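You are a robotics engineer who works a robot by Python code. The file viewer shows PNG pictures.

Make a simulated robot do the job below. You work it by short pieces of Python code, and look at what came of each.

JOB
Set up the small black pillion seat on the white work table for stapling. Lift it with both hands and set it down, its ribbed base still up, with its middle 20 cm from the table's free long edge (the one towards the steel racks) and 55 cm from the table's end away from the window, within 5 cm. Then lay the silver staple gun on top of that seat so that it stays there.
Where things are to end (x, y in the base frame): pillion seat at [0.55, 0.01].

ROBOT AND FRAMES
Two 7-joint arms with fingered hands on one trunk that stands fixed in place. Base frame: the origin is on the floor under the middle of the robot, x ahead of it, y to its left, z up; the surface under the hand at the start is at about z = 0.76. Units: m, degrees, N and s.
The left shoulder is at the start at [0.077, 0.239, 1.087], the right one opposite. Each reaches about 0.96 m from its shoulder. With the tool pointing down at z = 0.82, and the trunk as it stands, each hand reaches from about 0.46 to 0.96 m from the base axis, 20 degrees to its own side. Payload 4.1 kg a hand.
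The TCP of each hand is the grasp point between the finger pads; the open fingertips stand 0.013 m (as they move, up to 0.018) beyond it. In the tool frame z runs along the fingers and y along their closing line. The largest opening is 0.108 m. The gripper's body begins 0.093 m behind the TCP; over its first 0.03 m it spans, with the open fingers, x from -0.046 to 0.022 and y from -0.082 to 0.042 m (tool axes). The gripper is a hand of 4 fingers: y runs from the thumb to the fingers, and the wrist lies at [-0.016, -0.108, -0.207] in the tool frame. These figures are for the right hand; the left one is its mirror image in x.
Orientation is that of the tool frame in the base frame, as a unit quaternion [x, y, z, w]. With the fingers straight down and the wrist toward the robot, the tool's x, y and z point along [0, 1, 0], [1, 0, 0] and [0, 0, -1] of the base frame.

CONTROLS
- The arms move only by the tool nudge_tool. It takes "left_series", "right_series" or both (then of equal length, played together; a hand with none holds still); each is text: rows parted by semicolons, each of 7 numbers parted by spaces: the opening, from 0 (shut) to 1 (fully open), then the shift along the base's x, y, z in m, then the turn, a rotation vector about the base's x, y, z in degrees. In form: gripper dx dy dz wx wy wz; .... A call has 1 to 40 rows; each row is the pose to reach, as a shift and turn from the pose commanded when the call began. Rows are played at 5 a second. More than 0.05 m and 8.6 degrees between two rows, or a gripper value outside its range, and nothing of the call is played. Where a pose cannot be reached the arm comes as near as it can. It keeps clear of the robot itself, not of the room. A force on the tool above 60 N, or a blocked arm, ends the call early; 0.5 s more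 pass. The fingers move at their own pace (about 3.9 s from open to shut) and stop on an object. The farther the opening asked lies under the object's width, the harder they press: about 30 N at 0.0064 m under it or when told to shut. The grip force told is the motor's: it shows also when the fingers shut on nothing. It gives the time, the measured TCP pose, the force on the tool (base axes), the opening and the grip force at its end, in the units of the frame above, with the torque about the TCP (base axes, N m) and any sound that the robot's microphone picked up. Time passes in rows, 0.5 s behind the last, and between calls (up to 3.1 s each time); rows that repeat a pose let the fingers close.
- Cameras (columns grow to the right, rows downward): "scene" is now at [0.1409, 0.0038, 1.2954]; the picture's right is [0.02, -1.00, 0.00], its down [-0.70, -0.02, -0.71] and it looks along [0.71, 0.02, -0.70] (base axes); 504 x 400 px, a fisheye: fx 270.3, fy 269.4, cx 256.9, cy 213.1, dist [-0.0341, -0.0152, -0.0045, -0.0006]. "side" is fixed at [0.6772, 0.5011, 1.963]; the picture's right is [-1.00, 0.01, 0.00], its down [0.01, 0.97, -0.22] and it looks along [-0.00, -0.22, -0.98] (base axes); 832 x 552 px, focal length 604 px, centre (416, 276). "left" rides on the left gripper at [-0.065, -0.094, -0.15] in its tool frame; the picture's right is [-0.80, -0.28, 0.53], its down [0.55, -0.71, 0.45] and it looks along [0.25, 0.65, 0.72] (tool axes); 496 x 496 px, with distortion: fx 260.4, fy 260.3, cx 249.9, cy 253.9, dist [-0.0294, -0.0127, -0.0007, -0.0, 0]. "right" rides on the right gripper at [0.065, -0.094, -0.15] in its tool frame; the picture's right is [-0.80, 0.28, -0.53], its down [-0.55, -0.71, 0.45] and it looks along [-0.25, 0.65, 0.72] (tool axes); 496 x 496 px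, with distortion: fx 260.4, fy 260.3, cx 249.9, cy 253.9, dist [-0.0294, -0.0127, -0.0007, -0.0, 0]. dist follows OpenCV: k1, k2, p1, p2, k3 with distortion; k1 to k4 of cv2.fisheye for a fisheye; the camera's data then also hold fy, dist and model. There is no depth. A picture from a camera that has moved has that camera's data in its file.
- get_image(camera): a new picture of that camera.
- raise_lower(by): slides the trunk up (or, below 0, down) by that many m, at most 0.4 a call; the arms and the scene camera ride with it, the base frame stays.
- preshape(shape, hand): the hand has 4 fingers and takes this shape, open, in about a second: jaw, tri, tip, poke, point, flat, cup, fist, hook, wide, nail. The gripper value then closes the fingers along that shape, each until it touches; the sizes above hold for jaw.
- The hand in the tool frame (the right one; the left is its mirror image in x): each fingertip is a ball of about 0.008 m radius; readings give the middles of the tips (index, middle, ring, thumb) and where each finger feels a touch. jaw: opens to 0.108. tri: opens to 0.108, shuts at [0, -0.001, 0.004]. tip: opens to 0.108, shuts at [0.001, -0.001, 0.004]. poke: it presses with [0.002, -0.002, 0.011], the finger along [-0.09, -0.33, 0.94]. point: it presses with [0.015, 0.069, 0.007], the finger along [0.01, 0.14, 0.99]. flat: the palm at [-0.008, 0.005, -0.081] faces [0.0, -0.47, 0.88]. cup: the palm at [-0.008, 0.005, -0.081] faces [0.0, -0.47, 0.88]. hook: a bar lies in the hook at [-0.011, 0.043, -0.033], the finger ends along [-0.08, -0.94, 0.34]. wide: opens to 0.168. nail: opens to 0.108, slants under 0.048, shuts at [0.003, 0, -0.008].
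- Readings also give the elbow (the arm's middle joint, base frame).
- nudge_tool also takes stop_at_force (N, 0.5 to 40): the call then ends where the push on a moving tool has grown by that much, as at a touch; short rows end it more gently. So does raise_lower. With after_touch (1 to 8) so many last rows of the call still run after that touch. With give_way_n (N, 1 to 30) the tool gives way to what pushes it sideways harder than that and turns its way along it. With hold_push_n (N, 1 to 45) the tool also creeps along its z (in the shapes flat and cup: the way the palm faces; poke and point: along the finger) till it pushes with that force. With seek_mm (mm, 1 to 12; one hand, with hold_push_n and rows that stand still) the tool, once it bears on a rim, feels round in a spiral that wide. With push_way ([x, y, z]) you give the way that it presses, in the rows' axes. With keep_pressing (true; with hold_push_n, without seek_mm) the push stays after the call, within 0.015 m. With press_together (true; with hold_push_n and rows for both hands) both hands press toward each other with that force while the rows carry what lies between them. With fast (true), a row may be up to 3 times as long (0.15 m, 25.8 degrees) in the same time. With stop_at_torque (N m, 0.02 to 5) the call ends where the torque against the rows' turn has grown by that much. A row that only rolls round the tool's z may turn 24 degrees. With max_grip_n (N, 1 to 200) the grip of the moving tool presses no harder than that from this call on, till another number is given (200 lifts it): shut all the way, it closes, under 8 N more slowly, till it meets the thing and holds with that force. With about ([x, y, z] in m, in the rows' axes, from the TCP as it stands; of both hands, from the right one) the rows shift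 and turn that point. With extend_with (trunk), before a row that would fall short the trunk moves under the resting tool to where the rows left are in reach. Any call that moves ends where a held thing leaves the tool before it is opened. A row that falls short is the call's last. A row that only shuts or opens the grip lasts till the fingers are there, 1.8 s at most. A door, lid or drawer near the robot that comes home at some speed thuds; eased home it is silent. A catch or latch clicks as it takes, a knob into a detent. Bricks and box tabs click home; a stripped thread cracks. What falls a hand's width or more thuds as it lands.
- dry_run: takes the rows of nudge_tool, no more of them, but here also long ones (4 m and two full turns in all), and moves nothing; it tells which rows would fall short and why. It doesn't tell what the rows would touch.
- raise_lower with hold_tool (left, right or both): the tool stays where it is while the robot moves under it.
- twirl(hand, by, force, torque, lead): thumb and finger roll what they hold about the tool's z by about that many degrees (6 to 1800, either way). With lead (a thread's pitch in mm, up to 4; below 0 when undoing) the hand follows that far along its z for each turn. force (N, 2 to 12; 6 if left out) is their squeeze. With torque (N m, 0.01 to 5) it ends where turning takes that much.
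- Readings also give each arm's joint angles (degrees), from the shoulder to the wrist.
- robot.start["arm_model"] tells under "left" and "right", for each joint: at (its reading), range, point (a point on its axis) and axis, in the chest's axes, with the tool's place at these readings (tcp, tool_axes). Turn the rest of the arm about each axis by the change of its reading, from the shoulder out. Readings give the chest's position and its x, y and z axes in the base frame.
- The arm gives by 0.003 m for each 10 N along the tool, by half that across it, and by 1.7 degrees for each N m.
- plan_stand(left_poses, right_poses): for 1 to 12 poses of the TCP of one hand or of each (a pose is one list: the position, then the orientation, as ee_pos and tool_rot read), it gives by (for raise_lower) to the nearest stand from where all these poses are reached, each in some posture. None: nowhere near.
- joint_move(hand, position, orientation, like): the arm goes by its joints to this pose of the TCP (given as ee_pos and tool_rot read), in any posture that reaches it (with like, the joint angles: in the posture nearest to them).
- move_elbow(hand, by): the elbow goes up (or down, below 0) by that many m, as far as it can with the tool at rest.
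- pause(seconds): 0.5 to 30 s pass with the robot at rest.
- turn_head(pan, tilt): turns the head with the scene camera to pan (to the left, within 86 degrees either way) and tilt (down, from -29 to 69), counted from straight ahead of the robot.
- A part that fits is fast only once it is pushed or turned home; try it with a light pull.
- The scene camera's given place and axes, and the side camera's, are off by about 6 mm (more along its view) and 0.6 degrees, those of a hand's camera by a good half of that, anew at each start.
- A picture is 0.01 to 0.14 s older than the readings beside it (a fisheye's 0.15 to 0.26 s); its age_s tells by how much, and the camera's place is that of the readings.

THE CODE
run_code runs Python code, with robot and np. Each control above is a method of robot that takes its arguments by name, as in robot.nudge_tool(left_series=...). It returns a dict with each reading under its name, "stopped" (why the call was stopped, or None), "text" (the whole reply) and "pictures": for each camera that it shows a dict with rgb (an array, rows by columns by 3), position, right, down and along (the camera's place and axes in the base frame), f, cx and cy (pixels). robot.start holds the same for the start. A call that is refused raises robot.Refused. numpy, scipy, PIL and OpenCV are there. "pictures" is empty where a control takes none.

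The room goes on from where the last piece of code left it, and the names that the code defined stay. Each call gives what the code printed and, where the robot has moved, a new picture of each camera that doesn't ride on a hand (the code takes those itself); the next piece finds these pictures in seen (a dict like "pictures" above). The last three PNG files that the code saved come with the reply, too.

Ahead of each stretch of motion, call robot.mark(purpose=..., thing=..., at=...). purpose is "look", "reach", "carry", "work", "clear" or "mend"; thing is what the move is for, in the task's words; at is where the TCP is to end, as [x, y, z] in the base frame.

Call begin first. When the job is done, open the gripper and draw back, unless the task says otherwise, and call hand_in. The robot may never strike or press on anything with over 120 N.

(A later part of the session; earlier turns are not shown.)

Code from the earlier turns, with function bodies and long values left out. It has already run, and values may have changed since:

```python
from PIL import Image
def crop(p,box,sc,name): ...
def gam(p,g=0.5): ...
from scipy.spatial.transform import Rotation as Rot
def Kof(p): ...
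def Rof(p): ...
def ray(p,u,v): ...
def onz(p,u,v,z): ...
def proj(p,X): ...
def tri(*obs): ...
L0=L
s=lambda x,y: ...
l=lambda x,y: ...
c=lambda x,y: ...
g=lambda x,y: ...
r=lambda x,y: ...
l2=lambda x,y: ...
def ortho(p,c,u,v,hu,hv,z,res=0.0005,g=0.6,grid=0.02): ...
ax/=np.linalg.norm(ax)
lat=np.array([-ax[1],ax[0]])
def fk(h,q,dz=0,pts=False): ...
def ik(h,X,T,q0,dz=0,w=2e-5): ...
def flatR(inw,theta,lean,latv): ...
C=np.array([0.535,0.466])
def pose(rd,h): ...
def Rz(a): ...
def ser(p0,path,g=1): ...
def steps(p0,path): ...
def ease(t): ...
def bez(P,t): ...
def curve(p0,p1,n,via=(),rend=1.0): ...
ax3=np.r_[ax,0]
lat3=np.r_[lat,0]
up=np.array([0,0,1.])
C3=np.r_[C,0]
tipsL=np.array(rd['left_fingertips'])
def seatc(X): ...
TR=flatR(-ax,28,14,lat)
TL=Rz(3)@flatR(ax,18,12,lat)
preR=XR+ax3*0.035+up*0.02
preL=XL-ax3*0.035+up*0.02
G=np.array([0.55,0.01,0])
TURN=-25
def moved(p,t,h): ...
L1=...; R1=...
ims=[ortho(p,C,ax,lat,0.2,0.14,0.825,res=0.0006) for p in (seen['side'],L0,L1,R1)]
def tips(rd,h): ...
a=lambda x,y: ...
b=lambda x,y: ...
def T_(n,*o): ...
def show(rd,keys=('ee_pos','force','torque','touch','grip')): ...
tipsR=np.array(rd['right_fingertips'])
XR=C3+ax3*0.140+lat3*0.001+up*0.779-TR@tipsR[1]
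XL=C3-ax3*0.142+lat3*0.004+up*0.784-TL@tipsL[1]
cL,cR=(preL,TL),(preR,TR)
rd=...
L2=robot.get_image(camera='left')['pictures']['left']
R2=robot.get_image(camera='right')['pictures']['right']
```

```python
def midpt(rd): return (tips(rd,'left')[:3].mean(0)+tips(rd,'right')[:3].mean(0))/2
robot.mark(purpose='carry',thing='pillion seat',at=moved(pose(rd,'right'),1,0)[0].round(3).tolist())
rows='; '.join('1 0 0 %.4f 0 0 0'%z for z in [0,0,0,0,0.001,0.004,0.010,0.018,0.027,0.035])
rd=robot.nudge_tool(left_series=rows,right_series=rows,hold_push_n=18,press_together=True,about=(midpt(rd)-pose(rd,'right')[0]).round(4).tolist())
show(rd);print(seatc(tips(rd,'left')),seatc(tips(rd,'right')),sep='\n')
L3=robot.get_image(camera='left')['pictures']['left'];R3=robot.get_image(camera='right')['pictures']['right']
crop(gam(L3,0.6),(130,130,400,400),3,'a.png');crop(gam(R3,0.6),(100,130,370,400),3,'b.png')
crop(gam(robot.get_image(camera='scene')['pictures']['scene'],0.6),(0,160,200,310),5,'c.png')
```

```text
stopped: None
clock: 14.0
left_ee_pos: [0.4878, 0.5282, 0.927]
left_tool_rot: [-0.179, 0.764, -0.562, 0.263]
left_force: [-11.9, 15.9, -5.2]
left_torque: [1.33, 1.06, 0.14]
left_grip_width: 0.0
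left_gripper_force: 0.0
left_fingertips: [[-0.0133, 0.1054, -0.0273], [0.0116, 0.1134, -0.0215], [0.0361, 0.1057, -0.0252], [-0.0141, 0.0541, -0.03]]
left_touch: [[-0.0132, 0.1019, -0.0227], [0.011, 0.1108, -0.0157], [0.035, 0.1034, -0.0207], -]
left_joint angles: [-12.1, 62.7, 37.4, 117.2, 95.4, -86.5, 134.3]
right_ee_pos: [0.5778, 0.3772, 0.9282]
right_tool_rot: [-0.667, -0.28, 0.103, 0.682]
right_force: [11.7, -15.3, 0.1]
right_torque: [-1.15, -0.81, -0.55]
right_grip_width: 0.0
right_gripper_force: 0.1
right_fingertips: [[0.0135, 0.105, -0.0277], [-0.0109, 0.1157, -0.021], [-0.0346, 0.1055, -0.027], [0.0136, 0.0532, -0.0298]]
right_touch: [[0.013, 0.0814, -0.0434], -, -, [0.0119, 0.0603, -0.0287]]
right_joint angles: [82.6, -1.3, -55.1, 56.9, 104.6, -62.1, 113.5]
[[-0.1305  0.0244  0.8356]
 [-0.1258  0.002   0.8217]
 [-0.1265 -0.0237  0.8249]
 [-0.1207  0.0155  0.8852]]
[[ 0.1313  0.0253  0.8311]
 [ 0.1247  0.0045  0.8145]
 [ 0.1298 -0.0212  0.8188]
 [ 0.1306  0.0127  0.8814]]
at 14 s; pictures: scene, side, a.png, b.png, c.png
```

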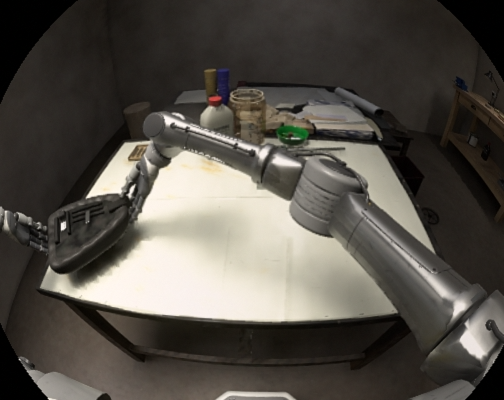

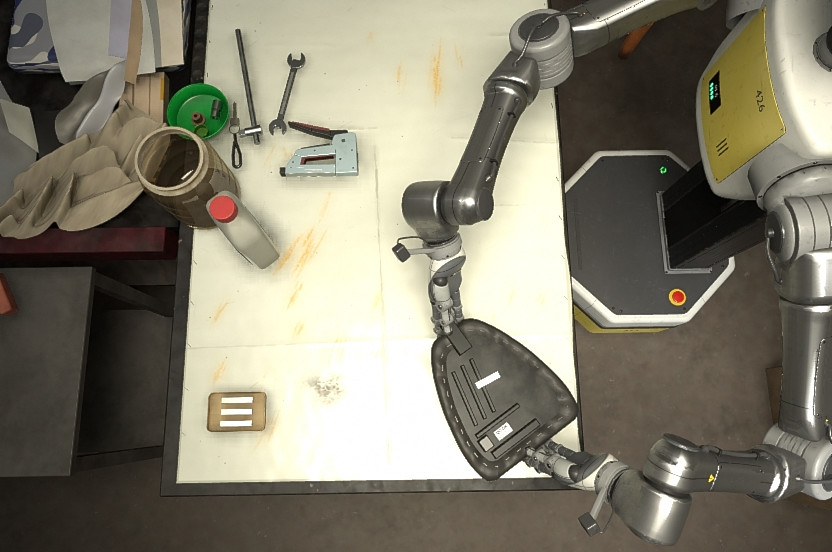

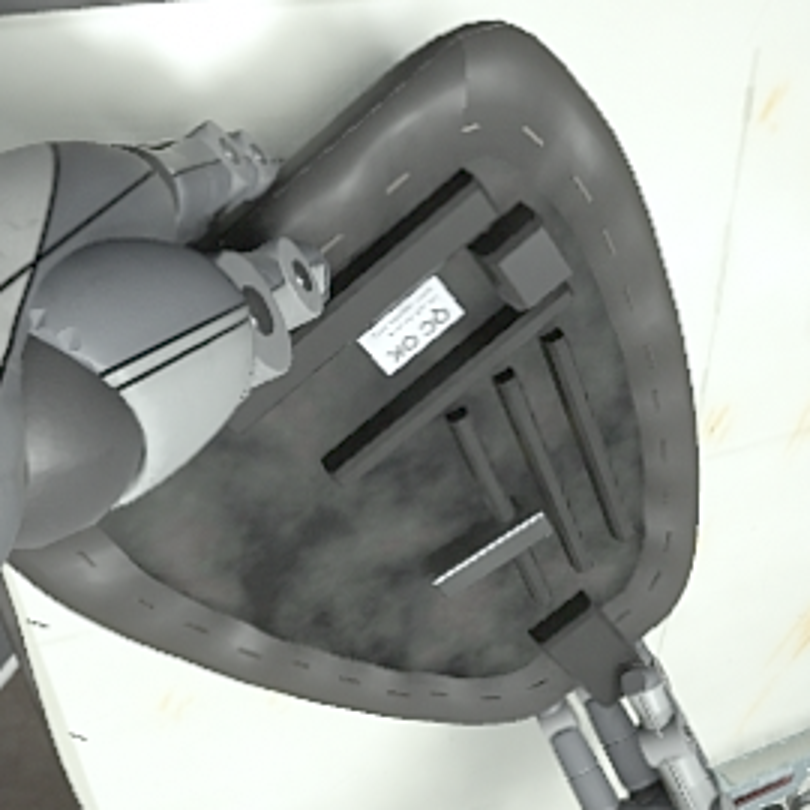

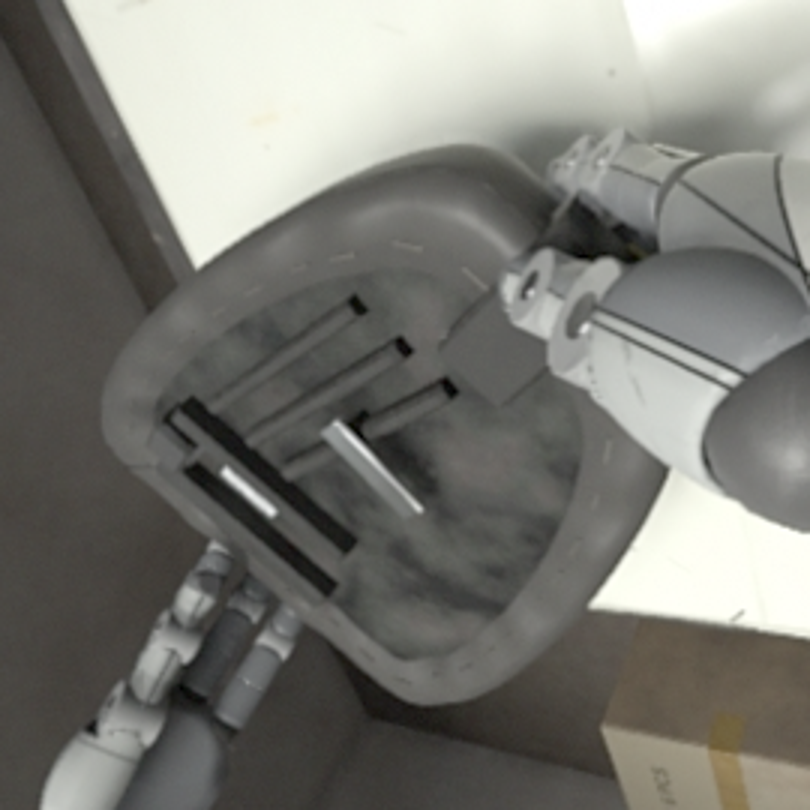

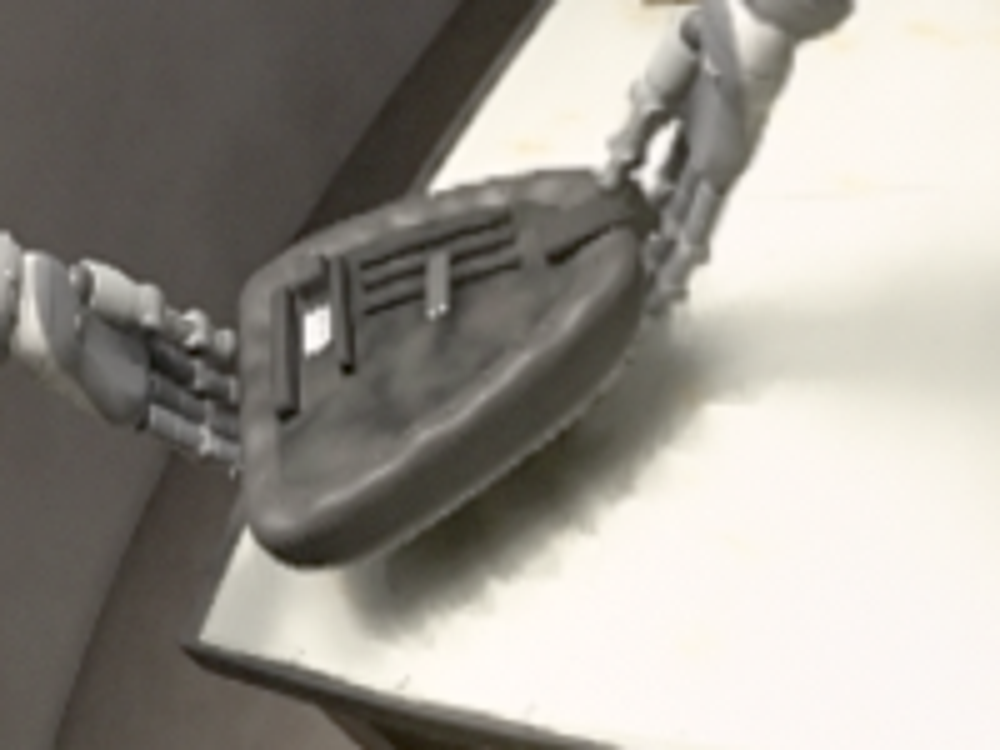

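```python
a3=lambda x,y:(L3,130+x/3-.5,130+y/3-.5)
b3=lambda x,y:(R3,100+x/3-.5,130+y/3-.5)
T_('tongue in far',a3(591,606),b3(440,350))
T_('tongue in near',a3(541,646),b3(500,404))
T_('bar far',a3(547,521),b3(330,425))
T_('bar near',a3(440,592),b3(415,513))
T_('thin rib near',a3(336,480),b3(342,557))
T_('thick rib near',a3(240,432),b3(326,599))
T_('block',a3(571,272),b3(163,416))
T_('rib1 end',a3(620,537),b3(354,303))
T_('label',a3(436,276),b3(222,469))
ims=[ortho(p,C,ax,lat,0.2,0.14,0.855,res=0.0006) for p in (seen['side'],seen['scene'],L3,R3)]
Image.fromarray(np.vstack([np.hstack(ims[:2]),np.hstack(ims[2:])])).save('c.png')
```

```text
tongue in far [0.0853 0.0184 0.8663] [0.0026, 0.0026]
tongue in near [ 0.0865 -0.0073  0.8662] [0.0014, 0.0014]
bar far [0.0243 0.0262 0.8681] [0.0023, 0.0023]
bar near [ 0.0202 -0.0194  0.8673] [0.0007, 0.0007]
thin rib near [-0.0461 -0.0181  0.8603] [0.0006, 0.0006]
thick rib near [-0.0831 -0.0291  0.8594] [0.0012, 0.0012]
block [-0.0561  0.08    0.8641] [0.0026, 0.0026]
rib1 end [0.0685 0.0466 0.8604] [0.0013, 0.0013]
label [-0.0774  0.0474  0.8505] [0.0019, 0.0019]
at 14 s; pictures: c.png
```

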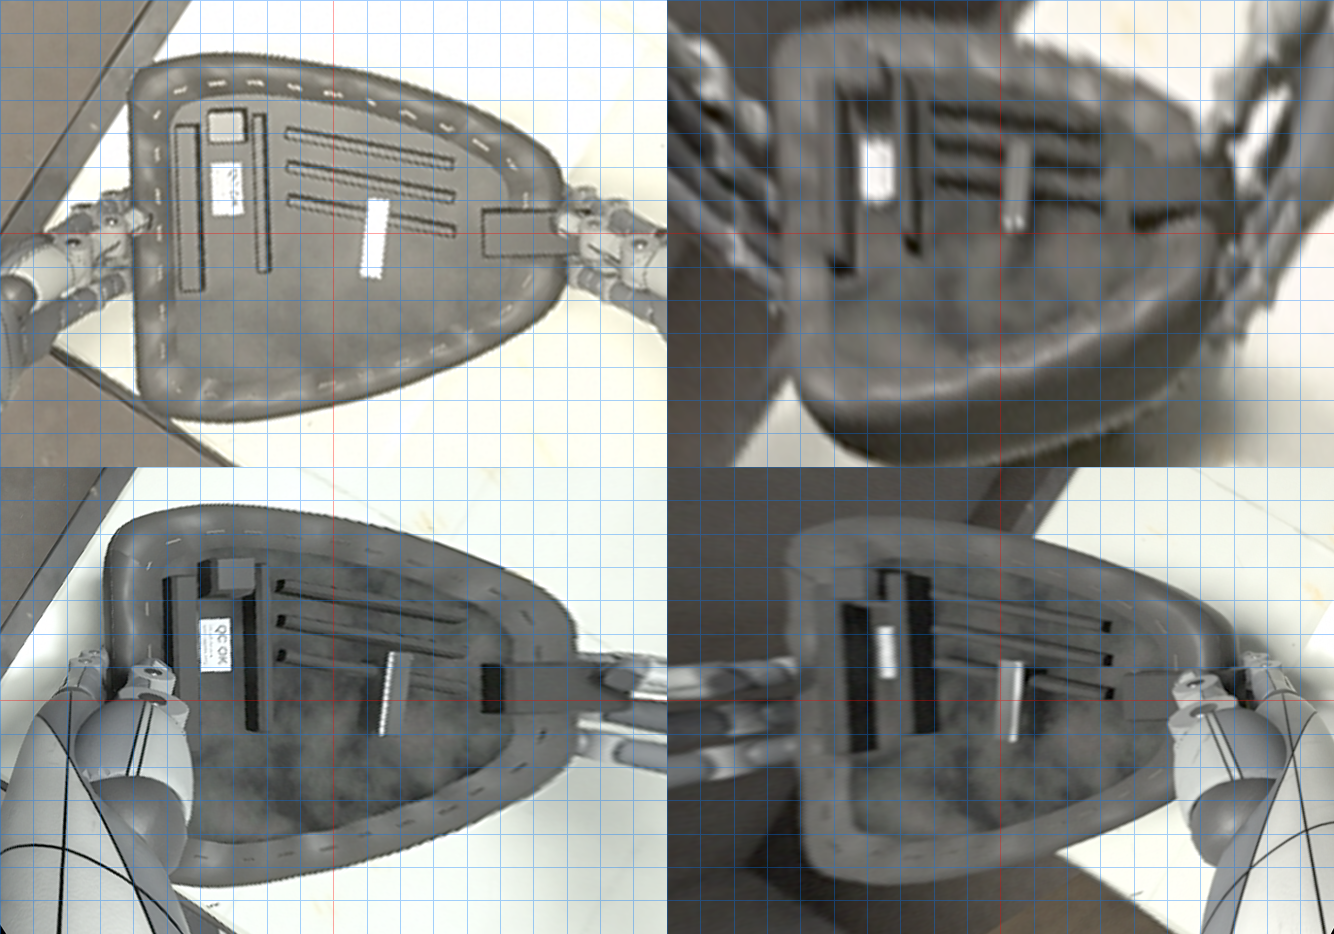

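```python
Cn=C3+0.007*ax3+0.003*lat3+up*0.83
D=np.r_[G[:2]-Cn[:2],0];N=30;rows=[]
for k in range(1,N+1):
    t=ease(k/26)
    z=0.02*ease(k/7)-0.056*ease((k-17)/13)
    Rm=Rz(TURN*t)@Rot.from_rotvec(lat3*np.radians(2.5)*ease(k/6)).as_matrix()
    rows.append('1 %.4f %.4f %.4f %.2f %.2f %.2f'%(*(D*t+up*z),*Rot.from_matrix(Rm).as_rotvec(degrees=True)))
rows='; '.join(rows)
Xr=pose(rd,'right')[0]
robot.mark(purpose='carry',thing='pillion seat',at=(Cn+D+Rz(TURN)@(Xr-Cn)-up*0.036).round(3).tolist())
rd=robot.nudge_tool(left_series=rows,right_series=rows,hold_push_n=18,press_together=True,about=(Cn-Xr).round(4).tolist())
show(rd);print(tips(rd,'left'),tips(rd,'right'),sep='\n')
L4=robot.get_image(camera='left')['pictures']['left'];R4=robot.get_image(camera='right')['pictures']['right']
crop(gam(L4,0.7),(0,0,496,496),2,'a.png');crop(gam(R4,0.7),(0,0,496,496),2,'b.png')
```

```text
stopped: None
clock: 20.5
left_ee_pos: [0.5316, 0.0105, 0.8941]
left_tool_rot: [-0.004, 0.78, -0.61, 0.136]
left_force: [0.6, 0.4, -0.1]
left_torque: [0.02, 0.0, -0.01]
left_grip_width: 0.1038
left_gripper_force: 0.1
left_fingertips: [[-0.0124, 0.1045, -0.0273], [0.012, 0.115, -0.0208], [0.0353, 0.1064, -0.0259], [-0.0141, 0.0541, -0.03]]
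left_joint angles: [35.0, 36.3, -33.3, 137.7, 57.4, -85.2, 173.7]
right_ee_pos: [0.5321, -0.0146, 0.8935]
right_tool_rot: [-0.68, -0.13, -0.038, 0.721]
right_force: [1.3, 0.4, -0.2]
right_torque: [-0.02, 0.01, -0.01]
right_grip_width: 0.1038
right_gripper_force: 0.0
right_fingertips: [[0.0127, 0.1038, -0.0272], [-0.0119, 0.1157, -0.021], [-0.0346, 0.1055, -0.027], [0.0141, 0.054, -0.0307]]
right_joint angles: [45.1, 56.3, -47.7, 126.2, 92.6, -46.4, 139.7]
[[0.5543 0.0653 0.803 ]
 [0.5339 0.0576 0.7865]
 [0.509  0.0562 0.791 ]
 [0.5473 0.0553 0.852 ]]
[[ 0.5721 -0.0324  0.7947]
 [ 0.5503 -0.0284  0.7775]
 [ 0.5269 -0.0379  0.7818]
 [ 0.5623 -0.0393  0.8432]]
at 21 s; pictures: scene, side, a.png, b.png
```

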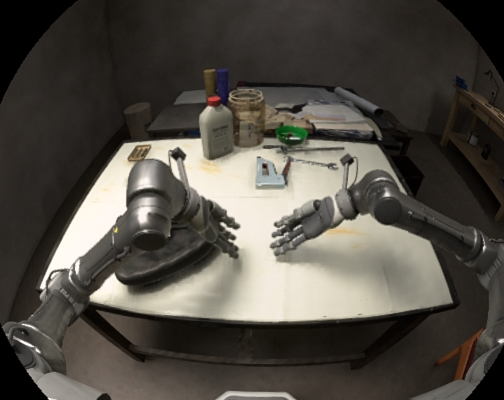

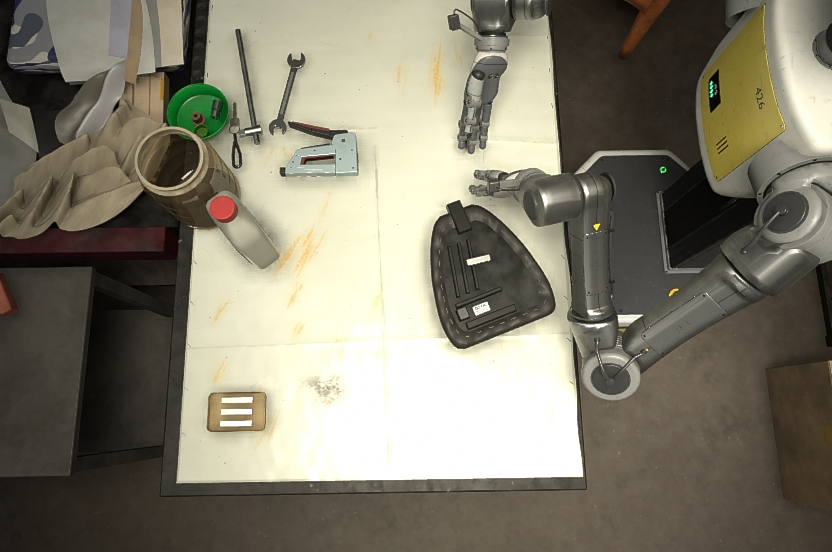

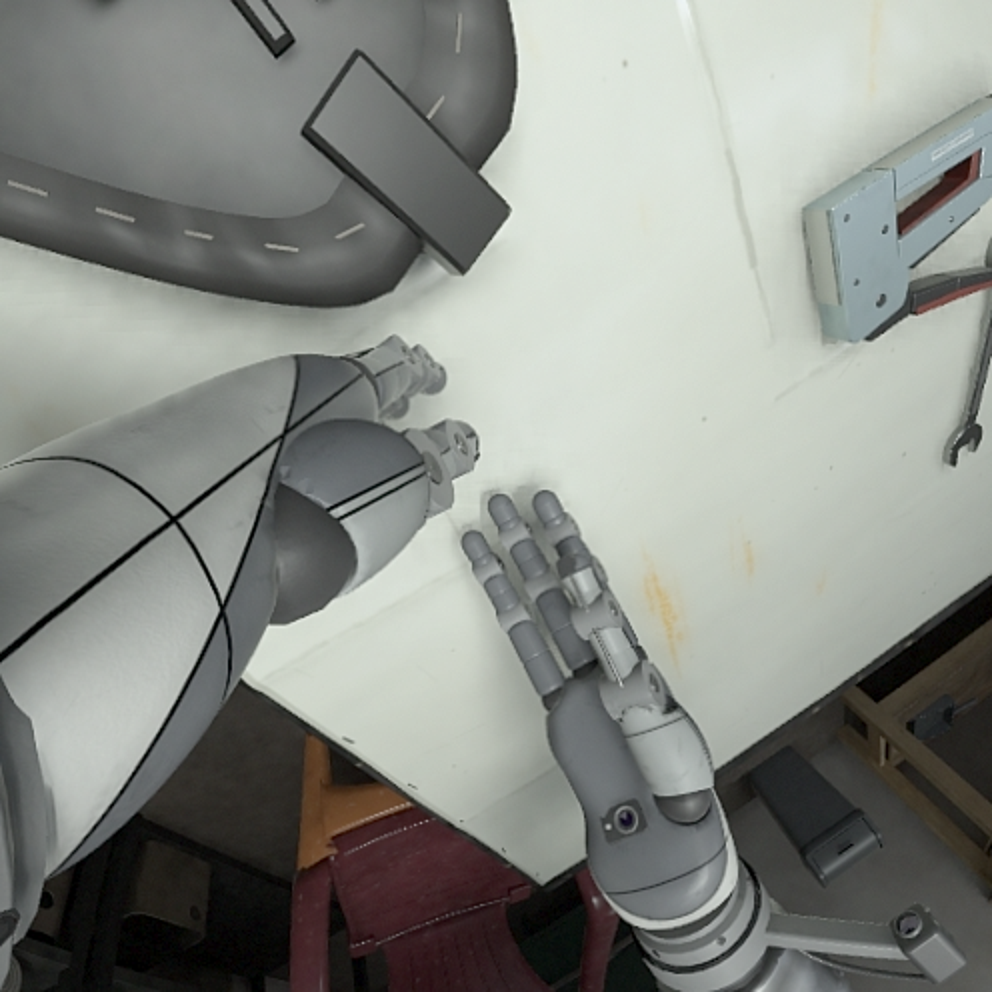

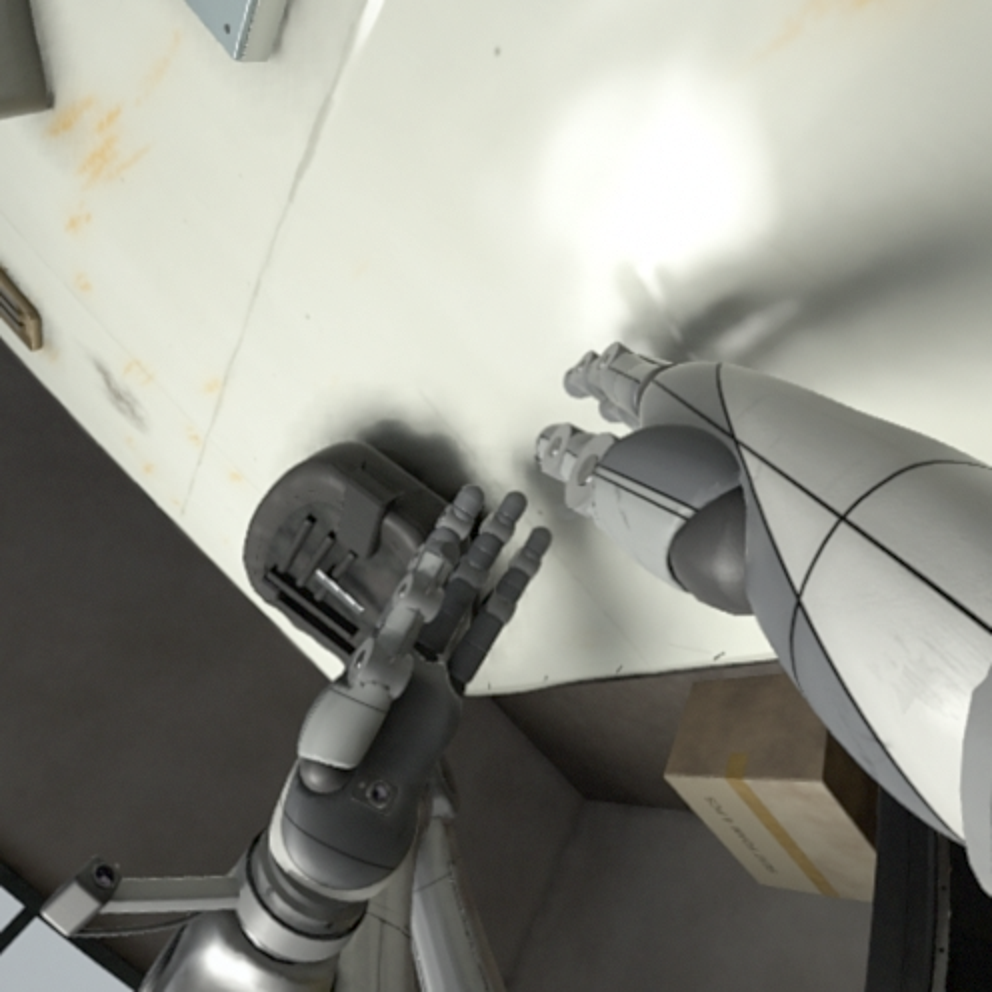

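```python
sd4=seen['side'];sc4=seen['scene']
n_=onz(sd4,457,209,0.82);w_=onz(sd4,505,333,0.82);print(n_,w_)
C2=(n_+w_)[:2]/2;ax2=(n_-w_)[:2];ax2/=np.linalg.norm(ax2);lat2=np.array([-ax2[1],ax2[0]]);print(C2,ax2)
ims=[ortho(p,C2,ax2,lat2,0.2,0.14,0.822,res=0.0006) for p in (sd4,sc4,L4,R4)]
Image.fromarray(np.vstack([np.hstack(ims[:2]),np.hstack(ims[2:])])).save('c.png')
crop(gam(R4,0.5),(110,190,270,350),6,'a.png');crop(gam(sc4,0.5),(95,205,255,305),7,'b.png')
print(rd['text'])
```

```text
[0.5897 0.1054 0.82  ] [0.5059 0.3545 0.82  ]
[0.5478 0.23  ] [ 0.3188 -0.9478]
clock: 20.5
left_ee_pos: [0.5316, 0.0105, 0.8941]
left_tool_rot: [-0.004, 0.78, -0.61, 0.136]
left_force: [0.6, 0.4, -0.1]
left_torque: [0.02, 0.0, -0.01]
left_grip_width: 0.1038
left_gripper_force: 0.1
left_shape: flat
left_fingertips: [[-0.0124, 0.1045, -0.0273], [0.012, 0.115, -0.0208], [0.0353, 0.1064, -0.0259], [-0.0141, 0.0541, -0.03]]
left_joint angles: [35.0, 36.3, -33.3, 137.7, 57.4, -85.2, 173.7]
left_elbow: [0.3145, 0.429, 0.8486]
right_ee_pos: [0.5321, -0.0146, 0.8935]
right_tool_rot: [-0.68, -0.13, -0.038, 0.721]
right_force: [1.3, 0.4, -0.2]
right_torque: [-0.02, 0.01, -0.01]
right_grip_width: 0.1038
right_gripper_force: 0.0
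right_shape: flat
right_fingertips: [[0.0127, 0.1038, -0.0272], [-0.0119, 0.1157, -0.021], [-0.0346, 0.1055, -0.027], [0.0141, 0.054, -0.0307]]
right_joint angles: [45.1, 56.3, -47.7, 126.2, 92.6, -46.4, 139.7]
right_elbow: [0.3203, -0.5125, 0.9633]
left joints allow a turn about the tool's z of: [360.0, -10.0]
right joints allow a turn about the tool's z of: [90.0, -360.0]
trunk travel left (down, up): [-0.592, 0.348]
chest position: [0.004, -0.0009, 1.0844]
chest axes: [[1.0, 0.0, -0.0037], [0.0, 1.0, 0.0003], [0.0037, -0.0003, 1.0]]
head pan, tilt: [1.4, 44.2]
at 21 s; pictures: c.png, a.png, b.png
```

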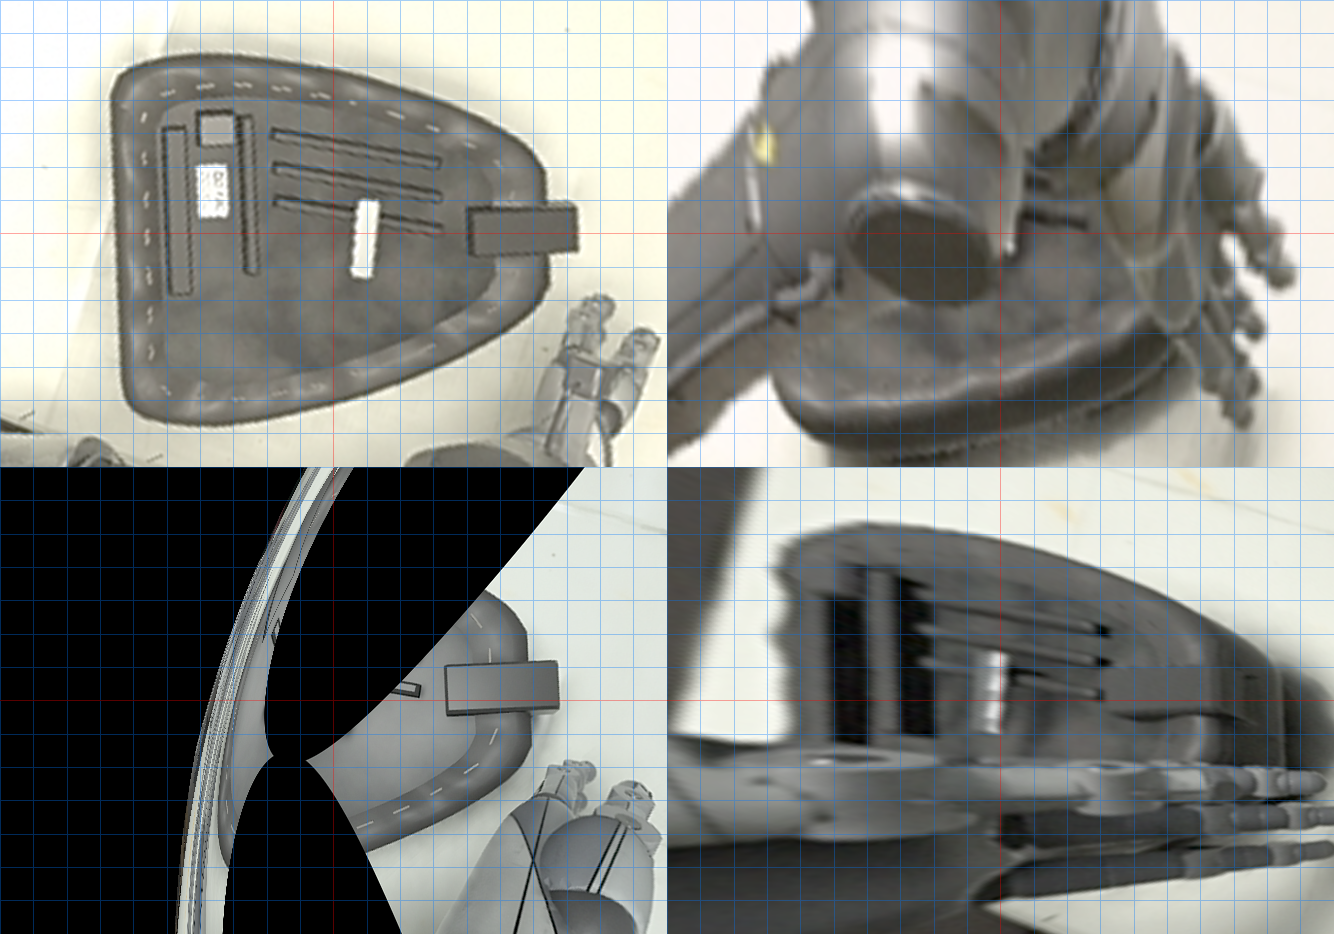

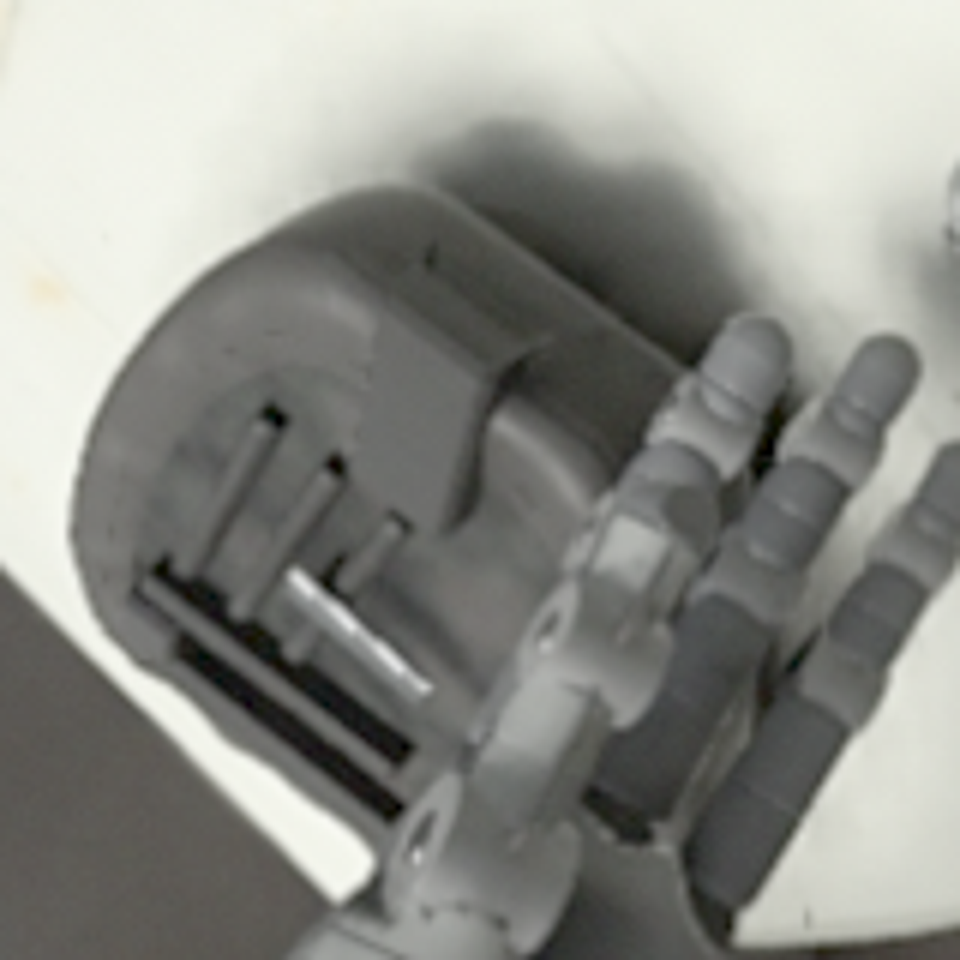

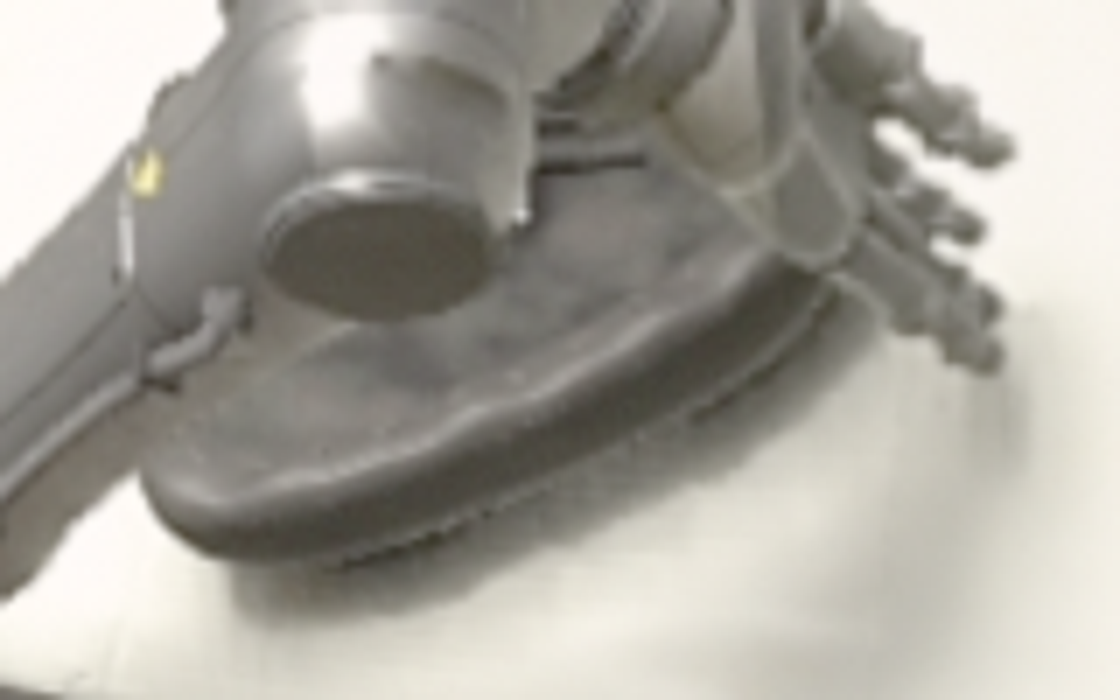

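```python
l4=lambda x,y:(L4,x/2-.5,y/2-.5); r4=lambda x,y:(R4,110+x/6-.5,190+y/6-.5)
obs={'tin_far':(l4(359,55),r4(345,465)),'tin_near':(l4(308,129),r4(440,530)),'tout_far':(l4(510,209),r4(381,314)),'tout_near':(l4(463,275),r4(488,385)),'rib3':(l4(283,42),r4(389,530))}
Xs={k:tri(*o) for k,o in obs.items()};print(Xs)
axo,lato,C3o=ax.copy(),lat.copy(),C3.copy()
ax=(Rz(2)@np.r_[ax2,0])[:2];lat=np.array([-ax[1],ax[0]]);ax3=np.r_[ax,0];lat3=np.r_[lat,0]
tin=(Xs['tin_far'][0]+Xs['tin_near'][0])/2
print('centre from hands',tin-0.0795*ax3,'side',C2-0.002*ax2-0.002*lat2,np.degrees(np.arctan2(ax[0],-ax[1])))
C3=np.r_[((tin-0.0795*ax3)[:2]*0.6+0.4*(C2-0.002*ax2-0.002*lat2)),0];C=C3[:2]
def jawR(inw,phi,yaw=0):
    p=np.radians(phi);z=inw*np.cos(p)-up*np.sin(p);y=-up*np.cos(p)-inw*np.sin(p)
    return Rz(yaw)@np.array([np.cross(y,z),y,z]).T
TR=jawR(-ax3,27,-3);TL=jawR(ax3,27,3)
XR=C3+ax3*0.112+up*0.772-TR@np.array([-0.008,0.041,0.008])
XL=C3-ax3*0.120+up*0.772-TL@np.array([0.008,0.041,0.008])
print(seatc(XR),seatc(XL))
pL,pR=pose(rd,'left'),pose(rd,'right')
for TURN in(0,-10,10):
    key=[(0,0),(0,.04),(.5,.04),(1,.04),(1,0)]
    a_=[(pL[0]+up*0.08,pL[1]),(XL-ax3*0.06+up*0.15,TL),(XL-ax3*0.04,TL)]+[moved((XL,TL),*k) for k in key]
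    b_=[(pR[0]+up*0.01,pR[1]),(XR+ax3*0.07+up*0.09,TR),(XR+ax3*0.04,TR)]+[moved((XR,TR),*k) for k in key]
    print(TURN,robot.dry_run(left_series=ser(pL,a_),right_series=ser(pR,b_))['text'])
    for h,pp in(('left',a_),('right',b_)):
        q=np.array(rd[h+'_joint angles'])
        for p in pp[3::2]:
            q,e=ik(h,*p,q);print(h,q.round(0),round(e,4),fk(h,q,pts=True)[2][3])
```

```text
{'tin_far': (array([0.5881, 0.172 , 0.824 ]), [0.0, 0.0]), 'tin_near': (array([0.5633, 0.1627, 0.8224]), [0.0, 0.0]), 'tout_far': (array([0.6091, 0.1119, 0.8274]), [0.002, 0.002]), 'tout_near': (array([0.5843, 0.1011, 0.8263]), [0.001, 0.001]), 'rib3': (array([0.5698, 0.1847, 0.8207]), [0.0004, 0.0004])}
centre from hands [0.5477 0.2418 0.8232] side [0.5453 0.2312] 20.589456531477182
[[0.1009 0.0086 0.8122]] [[-0.1089  0.0086  0.8122]]
0 left hand would fall short: row 7 (row 7: joint 6, 7 at its end (1 is at the shoulder); short by 0.064 m and 0.0 degrees; another posture of the arm reaches the last pose; with extend_with the robot looks for a place from which the rows are in reach)
left fingertips at the last pose, as now bent (base frame): [[0.503, 0.186, 0.732], [0.481, 0.176, 0.719], [0.459, 0.167, 0.729], [0.512, 0.168, 0.778]]
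right fingertips at the last pose, as now bent (base frame): [[0.629, -0.145, 0.731], [0.606, -0.152, 0.719], [0.584, -0.159, 0.729], [0.624, -0.125, 0.777]]
left [  7.  58.   1. 126.  81. -92. 152.] 0.0 [0.1394 0.5621 0.8891]
left [  19.   43.   -4.  136.   74. -107.  169.] 0.0 [0.2178 0.4904 0.8333]
left [  20.   24.  -16.  136.   53. -112.  169.] 0.008 [0.2364 0.3756 0.7654]
right [ 71.  25. -66.  93.  88. -71. 149.] 0.0 [ 0.4567 -0.2929  1.0022]
right [ 69.  41. -61. 104.  95. -75. 145.] 0.0 [ 0.4329 -0.3915  1.027 ]
right [ 61.  52. -60. 106.  97. -74. 133.] 0.0 [ 0.3848 -0.4669  1.0171]
-10 every row is in reach
left fingertips at the last pose, as now bent (base frame): [[0.534, 0.192, 0.732], [0.51, 0.185, 0.719], [0.488, 0.18, 0.729], [0.54, 0.173, 0.778]]
right fingertips at the last pose, as now bent (base frame): [[0.601, -0.156, 0.731], [0.577, -0.159, 0.719], [0.554, -0.162, 0.729], [0.6, -0.136, 0.777]]
left [  7.  58.   1. 126.  81. -92. 152.] 0.0 [0.1394 0.5621 0.8891]
left [ 21.  52.  -9. 132.  80. -97. 165.] 0.0 [0.2211 0.5293 0.8812]
left [ 28.  40. -25. 130.  68. -97. 168.] 0.0 [0.2748 0.4599 0.8424]
right [ 71.  25. -66.  93.  88. -71. 149.] 0.0 [ 0.4567 -0.2929  1.0022]
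right [ 68.  43. -62. 108.  92. -73. 152.] 0.0 [ 0.4262 -0.4047  1.0254]
right [ 59.  57. -60. 115.  92. -69. 147.] 0.0 [ 0.3637 -0.492   1.0184]
10 left hand would fall short: row 7, 8 (row 7: joint 6, 7 at its end (1 is at the shoulder); short by 0.12 m and 5.0 degrees; another posture of the arm reaches the last pose; with extend_with the robot looks for a place from which the rows are in reach)
left fingertips at the last pose, as now bent (base frame): [[0.474, 0.175, 0.732], [0.453, 0.161, 0.719], [0.434, 0.149, 0.729], [0.485, 0.159, 0.778]]
right fingertips at the last pose, as now bent (base frame): [[0.655, -0.129, 0.731], [0.633, -0.14, 0.719], [0.613, -0.151, 0.729], [0.647, -0.111, 0.777]]
left [  7.  58.   1. 126.  81. -92. 152.] 0.0 [0.1394 0.5621 0.8891]
left [  16.   36.    0.  139.   68. -112.  169.] 0.01 [0.2065 0.4577 0.7993]
left [  13.   16.  -17.  140.   38. -112.  169.] 0.0259 [0.1898 0.3289 0.731 ]
right [ 71.  25. -66.  93.  88. -71. 149.] 0.0 [ 0.4567 -0.2929  1.0022]
right [ 70.  39. -61.  99.  97. -78. 137.] 0.0 [ 0.4396 -0.3763  1.0278]
right [ 64.  47. -60.  96. 100. -80. 120.] 0.0 [ 0.4066 -0.4353  1.0157]
at 21 s; pictures: scene, side
```

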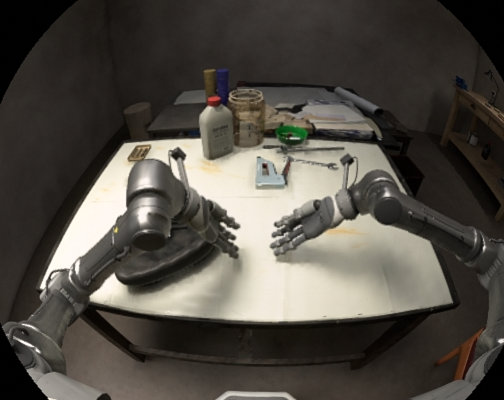

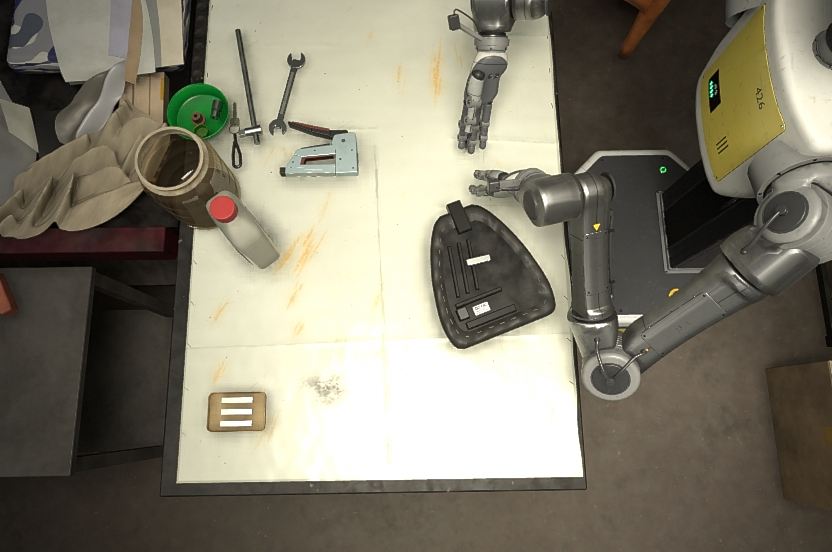

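```python
C3=np.array([0.547,0.240,0]);C=C3[:2];TURN=-16
Ln=lambda d:Rot.from_rotvec(ax3*np.radians(d)).as_matrix()
TR=Ln(5)@jawR(-ax3,26,-3);TL=Ln(7)@jawR(ax3,26,3)
jt=np.array([[0.009,0.041,0.008],[-0.01,0.041,0.008],[-0.028,0.041,0.004],[-0.004,-0.041,0.006]])
XR=C3+ax3*0.112+up*0.772-TR@np.array([-0.008,0.041,0.008])
XL=C3-ax3*0.120+up*0.772-TL@np.array([0.008,0.041,0.008])
print(seatc(XR+jt@TR.T),seatc(XL+(jt*[-1,1,1])@TL.T),sep='\n')
preL=XL-ax3*0.055+up*0.085;preR=XR+ax3*0.075+up*0.07
pathL=curve(pL,(preL,TL),22,via=[pL[0]+up*0.16,preL+up*0.15+ax3*0.02])
pathR=curve(pR,(preR,TR),22,via=[pR[0]+up*0.01])
for (a_,A),(b_,B) in list(zip(pathL,pathR))[::2]: print(seatc(a_+A@tipsL[0]),seatc(a_+A@tipsL[1]),seatc(b_+B@tipsR[1]))
print(steps(pL,pathL))
d=robot.dry_run(left_series=ser(pL,pathL+[moved((XL,TL),*k) for k in key]),right_series=ser(pR,pathR+[moved((XR,TR),*k) for k in key]));print(d['text'])
q=np.array(rd['left_joint angles'])
for k in key:
    q,e=ik('left',*moved((XL,TL),*k),q);print(q.round(0),round(e,4),fk('left',q,pts=True)[2][3])
```

```text
[[ 0.1129  0.0169  0.7735]
 [ 0.1119 -0.002   0.7718]
 [ 0.1145 -0.0202  0.772 ]
 [ 0.0781 -0.0007  0.8468]]
[[-0.1209  0.0169  0.7741]
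 [-0.1199 -0.002   0.7718]
 [-0.1225 -0.0202  0.7713]
 [-0.0861 -0.0034  0.8467]]
[[ 0.1712 -0.0563  0.8087]] [[ 0.1658 -0.0768  0.7901]] [[ 0.2529 -0.0905  0.7779]]
[[ 0.1672 -0.0563  0.8291]] [[ 0.1619 -0.077   0.8107]] [[ 0.2551 -0.0913  0.7791]]
[[ 0.1507 -0.0538  0.8611]] [[ 0.1454 -0.0747  0.8429]] [[ 0.2585 -0.0915  0.7809]]
[[ 0.1129 -0.0461  0.894 ]] [[ 0.1079 -0.0674  0.8761]] [[ 0.2618 -0.0896  0.7831]]
[[ 0.0526 -0.0329  0.9183]] [[ 0.0478 -0.0545  0.9007]] [[ 0.2639 -0.084   0.7852]]
[[-0.0225 -0.0161  0.9279]] [[-0.0271 -0.038   0.9106]] [[ 0.2641 -0.0741  0.7868]]
[[-0.0986  0.0006  0.9206]] [[-0.1029 -0.0216  0.9037]] [[ 0.2622 -0.06    0.7878]]
[[-0.1615  0.0135  0.899 ]] [[-0.1655 -0.009   0.8825]] [[ 0.2583 -0.0432  0.7881]]
[[-0.2029  0.0207  0.8693]] [[-0.2066 -0.0021  0.853 ]] [[ 0.2535 -0.0259  0.788 ]]
[[-0.2229  0.0228  0.8404]] [[-0.2264 -0.0002  0.8243]] [[ 0.2489 -0.0112  0.7876]]
[[-0.229   0.0224  0.822 ]] [[-0.2325 -0.0006  0.806 ]] [[ 0.246  -0.0024  0.7873]]
(np.float64(0.038447072617254635), np.float64(1.4008545482518535))
left hand would fall short: row 7, 8, 9, 10, 11, 12 (row 7: joint 6, 7 at its end (1 is at the shoulder); short by 0.026 m and 1.0 degrees; another posture of the arm reaches the last pose; with extend_with the robot looks for a place from which the rows are in reach)
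left fingertips at the last pose, as now bent (base frame): [[0.558, 0.192, 0.733], [0.535, 0.188, 0.717], [0.512, 0.186, 0.725], [0.556, 0.173, 0.779]]
right fingertips at the last pose, as now bent (base frame): [[0.587, -0.159, 0.732], [0.563, -0.159, 0.717], [0.54, -0.16, 0.725], [0.583, -0.14, 0.778]]
[  3.  56.   3. 130.  75. -88. 149.] 0.0 [0.1147 0.5587 0.8771]
[  5.  59.   6. 132.  80. -91. 152.] 0.0 [0.1272 0.5687 0.8964]
[ 18.  52.  -9. 135.  74. -94. 158.] 0.0 [0.2059 0.5299 0.8722]
[ 31.  42. -22. 132.  69. -98. 162.] 0.0 [0.2862 0.4643 0.856 ]
[ 27.  41. -25. 130.  64. -94. 158.] 0.0 [0.2666 0.4624 0.8384]
at 21 s; pictures: scene, side
```

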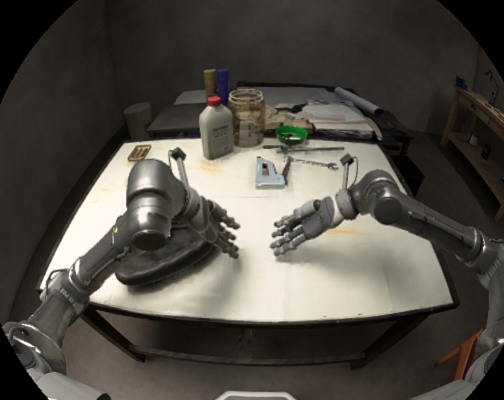

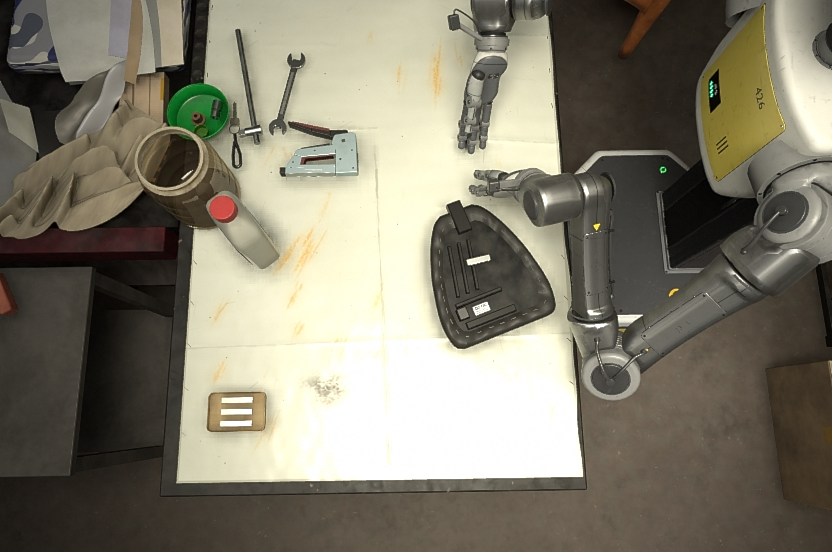

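```python
def curve2(p0,p1,n,via,rvia):
    w=Rot.from_matrix(p1[1]@p0[1].T).as_rotvec()
    return [(bez([p0[0],*via,p1[0]],ease(k/n)),Rot.from_rotvec(bez([np.zeros(3),*np.radians(rvia),w],ease(k/n))).as_matrix()@p0[1]) for k in range(1,n+1)]
pathL=curve2(pL,(preL,TL),22,[pL[0]+up*0.11+[0,0.02,0],preL+up*0.12+ax3*0.02],[[-18,-18,0],[0,-10,0]])
pathR=curve(pR,(preR,TR),22,via=[pR[0]+up*0.01])
for (a_,A) in pathL[::2]: print(seatc(a_+A@tipsL[0]),seatc(a_+A@tipsL[1]),seatc(a_+A@tipsL[2]),seatc(a_+A@np.array([0.03,0.045,-0.085])))
d=robot.dry_run(left_series=ser(pL,pathL+[moved((XL,TL),*k) for k in key]),right_series=ser(pR,pathR+[moved((XR,TR),*k) for k in key]));print(d['text'],steps(pL,pathL))
```

```text
[[ 0.1717 -0.0558  0.8076]] [[ 0.1664 -0.0763  0.7889]] [[ 0.1601 -0.0991  0.7938]] [[ 0.1135 -0.1018  0.8648]]
[[ 0.1712 -0.0521  0.8208]] [[ 0.1668 -0.0722  0.8014]] [[ 0.1603 -0.0951  0.8055]] [[ 0.1103 -0.0995  0.874 ]]
[[ 0.16   -0.0439  0.8427]] [[ 0.1569 -0.0633  0.8223]] [[ 0.1502 -0.0863  0.8251]] [[ 0.0958 -0.0931  0.89  ]]
[[ 0.1275 -0.0305  0.8666]] [[ 0.1256 -0.0492  0.8455]] [[ 0.1188 -0.0723  0.8472]] [[ 0.0613 -0.0815  0.9089]]
[[ 0.0707 -0.013   0.8857]] [[ 0.0692 -0.0312  0.8642]] [[ 0.0627 -0.0545  0.8653]] [[ 0.0046 -0.0656  0.9262]]
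[[-0.0037  0.0054  0.8946]] [[-0.0055 -0.0128  0.8731]] [[-0.0115 -0.0362  0.8744]] [[-0.0671 -0.0486  0.9373]]
[[-0.082   0.0207  0.8911]] [[-0.0846  0.0018  0.8702]] [[-0.0896 -0.0217  0.8725]] [[-0.14   -0.0345  0.9395]]
[[-0.1493  0.0295  0.8766]] [[-0.1527  0.0095  0.8569]] [[-0.1561 -0.0141  0.8606]] [[-0.1997 -0.0263  0.9324]]
[[-0.1957  0.0308  0.8557]] [[-0.1994  0.0096  0.8374]] [[-0.2011 -0.0139  0.8427]] [[-0.2377 -0.0245  0.9185]]
[[-0.2201  0.0271  0.8348]] [[-0.2237  0.0048  0.8179]] [[-0.2236 -0.0185  0.8244]] [[-0.2546 -0.0272  0.9029]]
[[-0.2287  0.023   0.8213]] [[-0.2322  0.      0.8052]] [[-0.2309 -0.023   0.8124]] [[-0.2588 -0.0303  0.8922]]
every row is in reach
left fingertips at the last pose, as now bent (base frame): [[0.558, 0.192, 0.733], [0.535, 0.188, 0.717], [0.512, 0.186, 0.725], [0.556, 0.173, 0.779]]
right fingertips at the last pose, as now bent (base frame): [[0.587, -0.159, 0.732], [0.563, -0.159, 0.717], [0.54, -0.16, 0.725], [0.583, -0.14, 0.778]] (np.float64(0.03733910825117221), np.float64(3.4444566570270023))
at 21 s; pictures: scene, side
```

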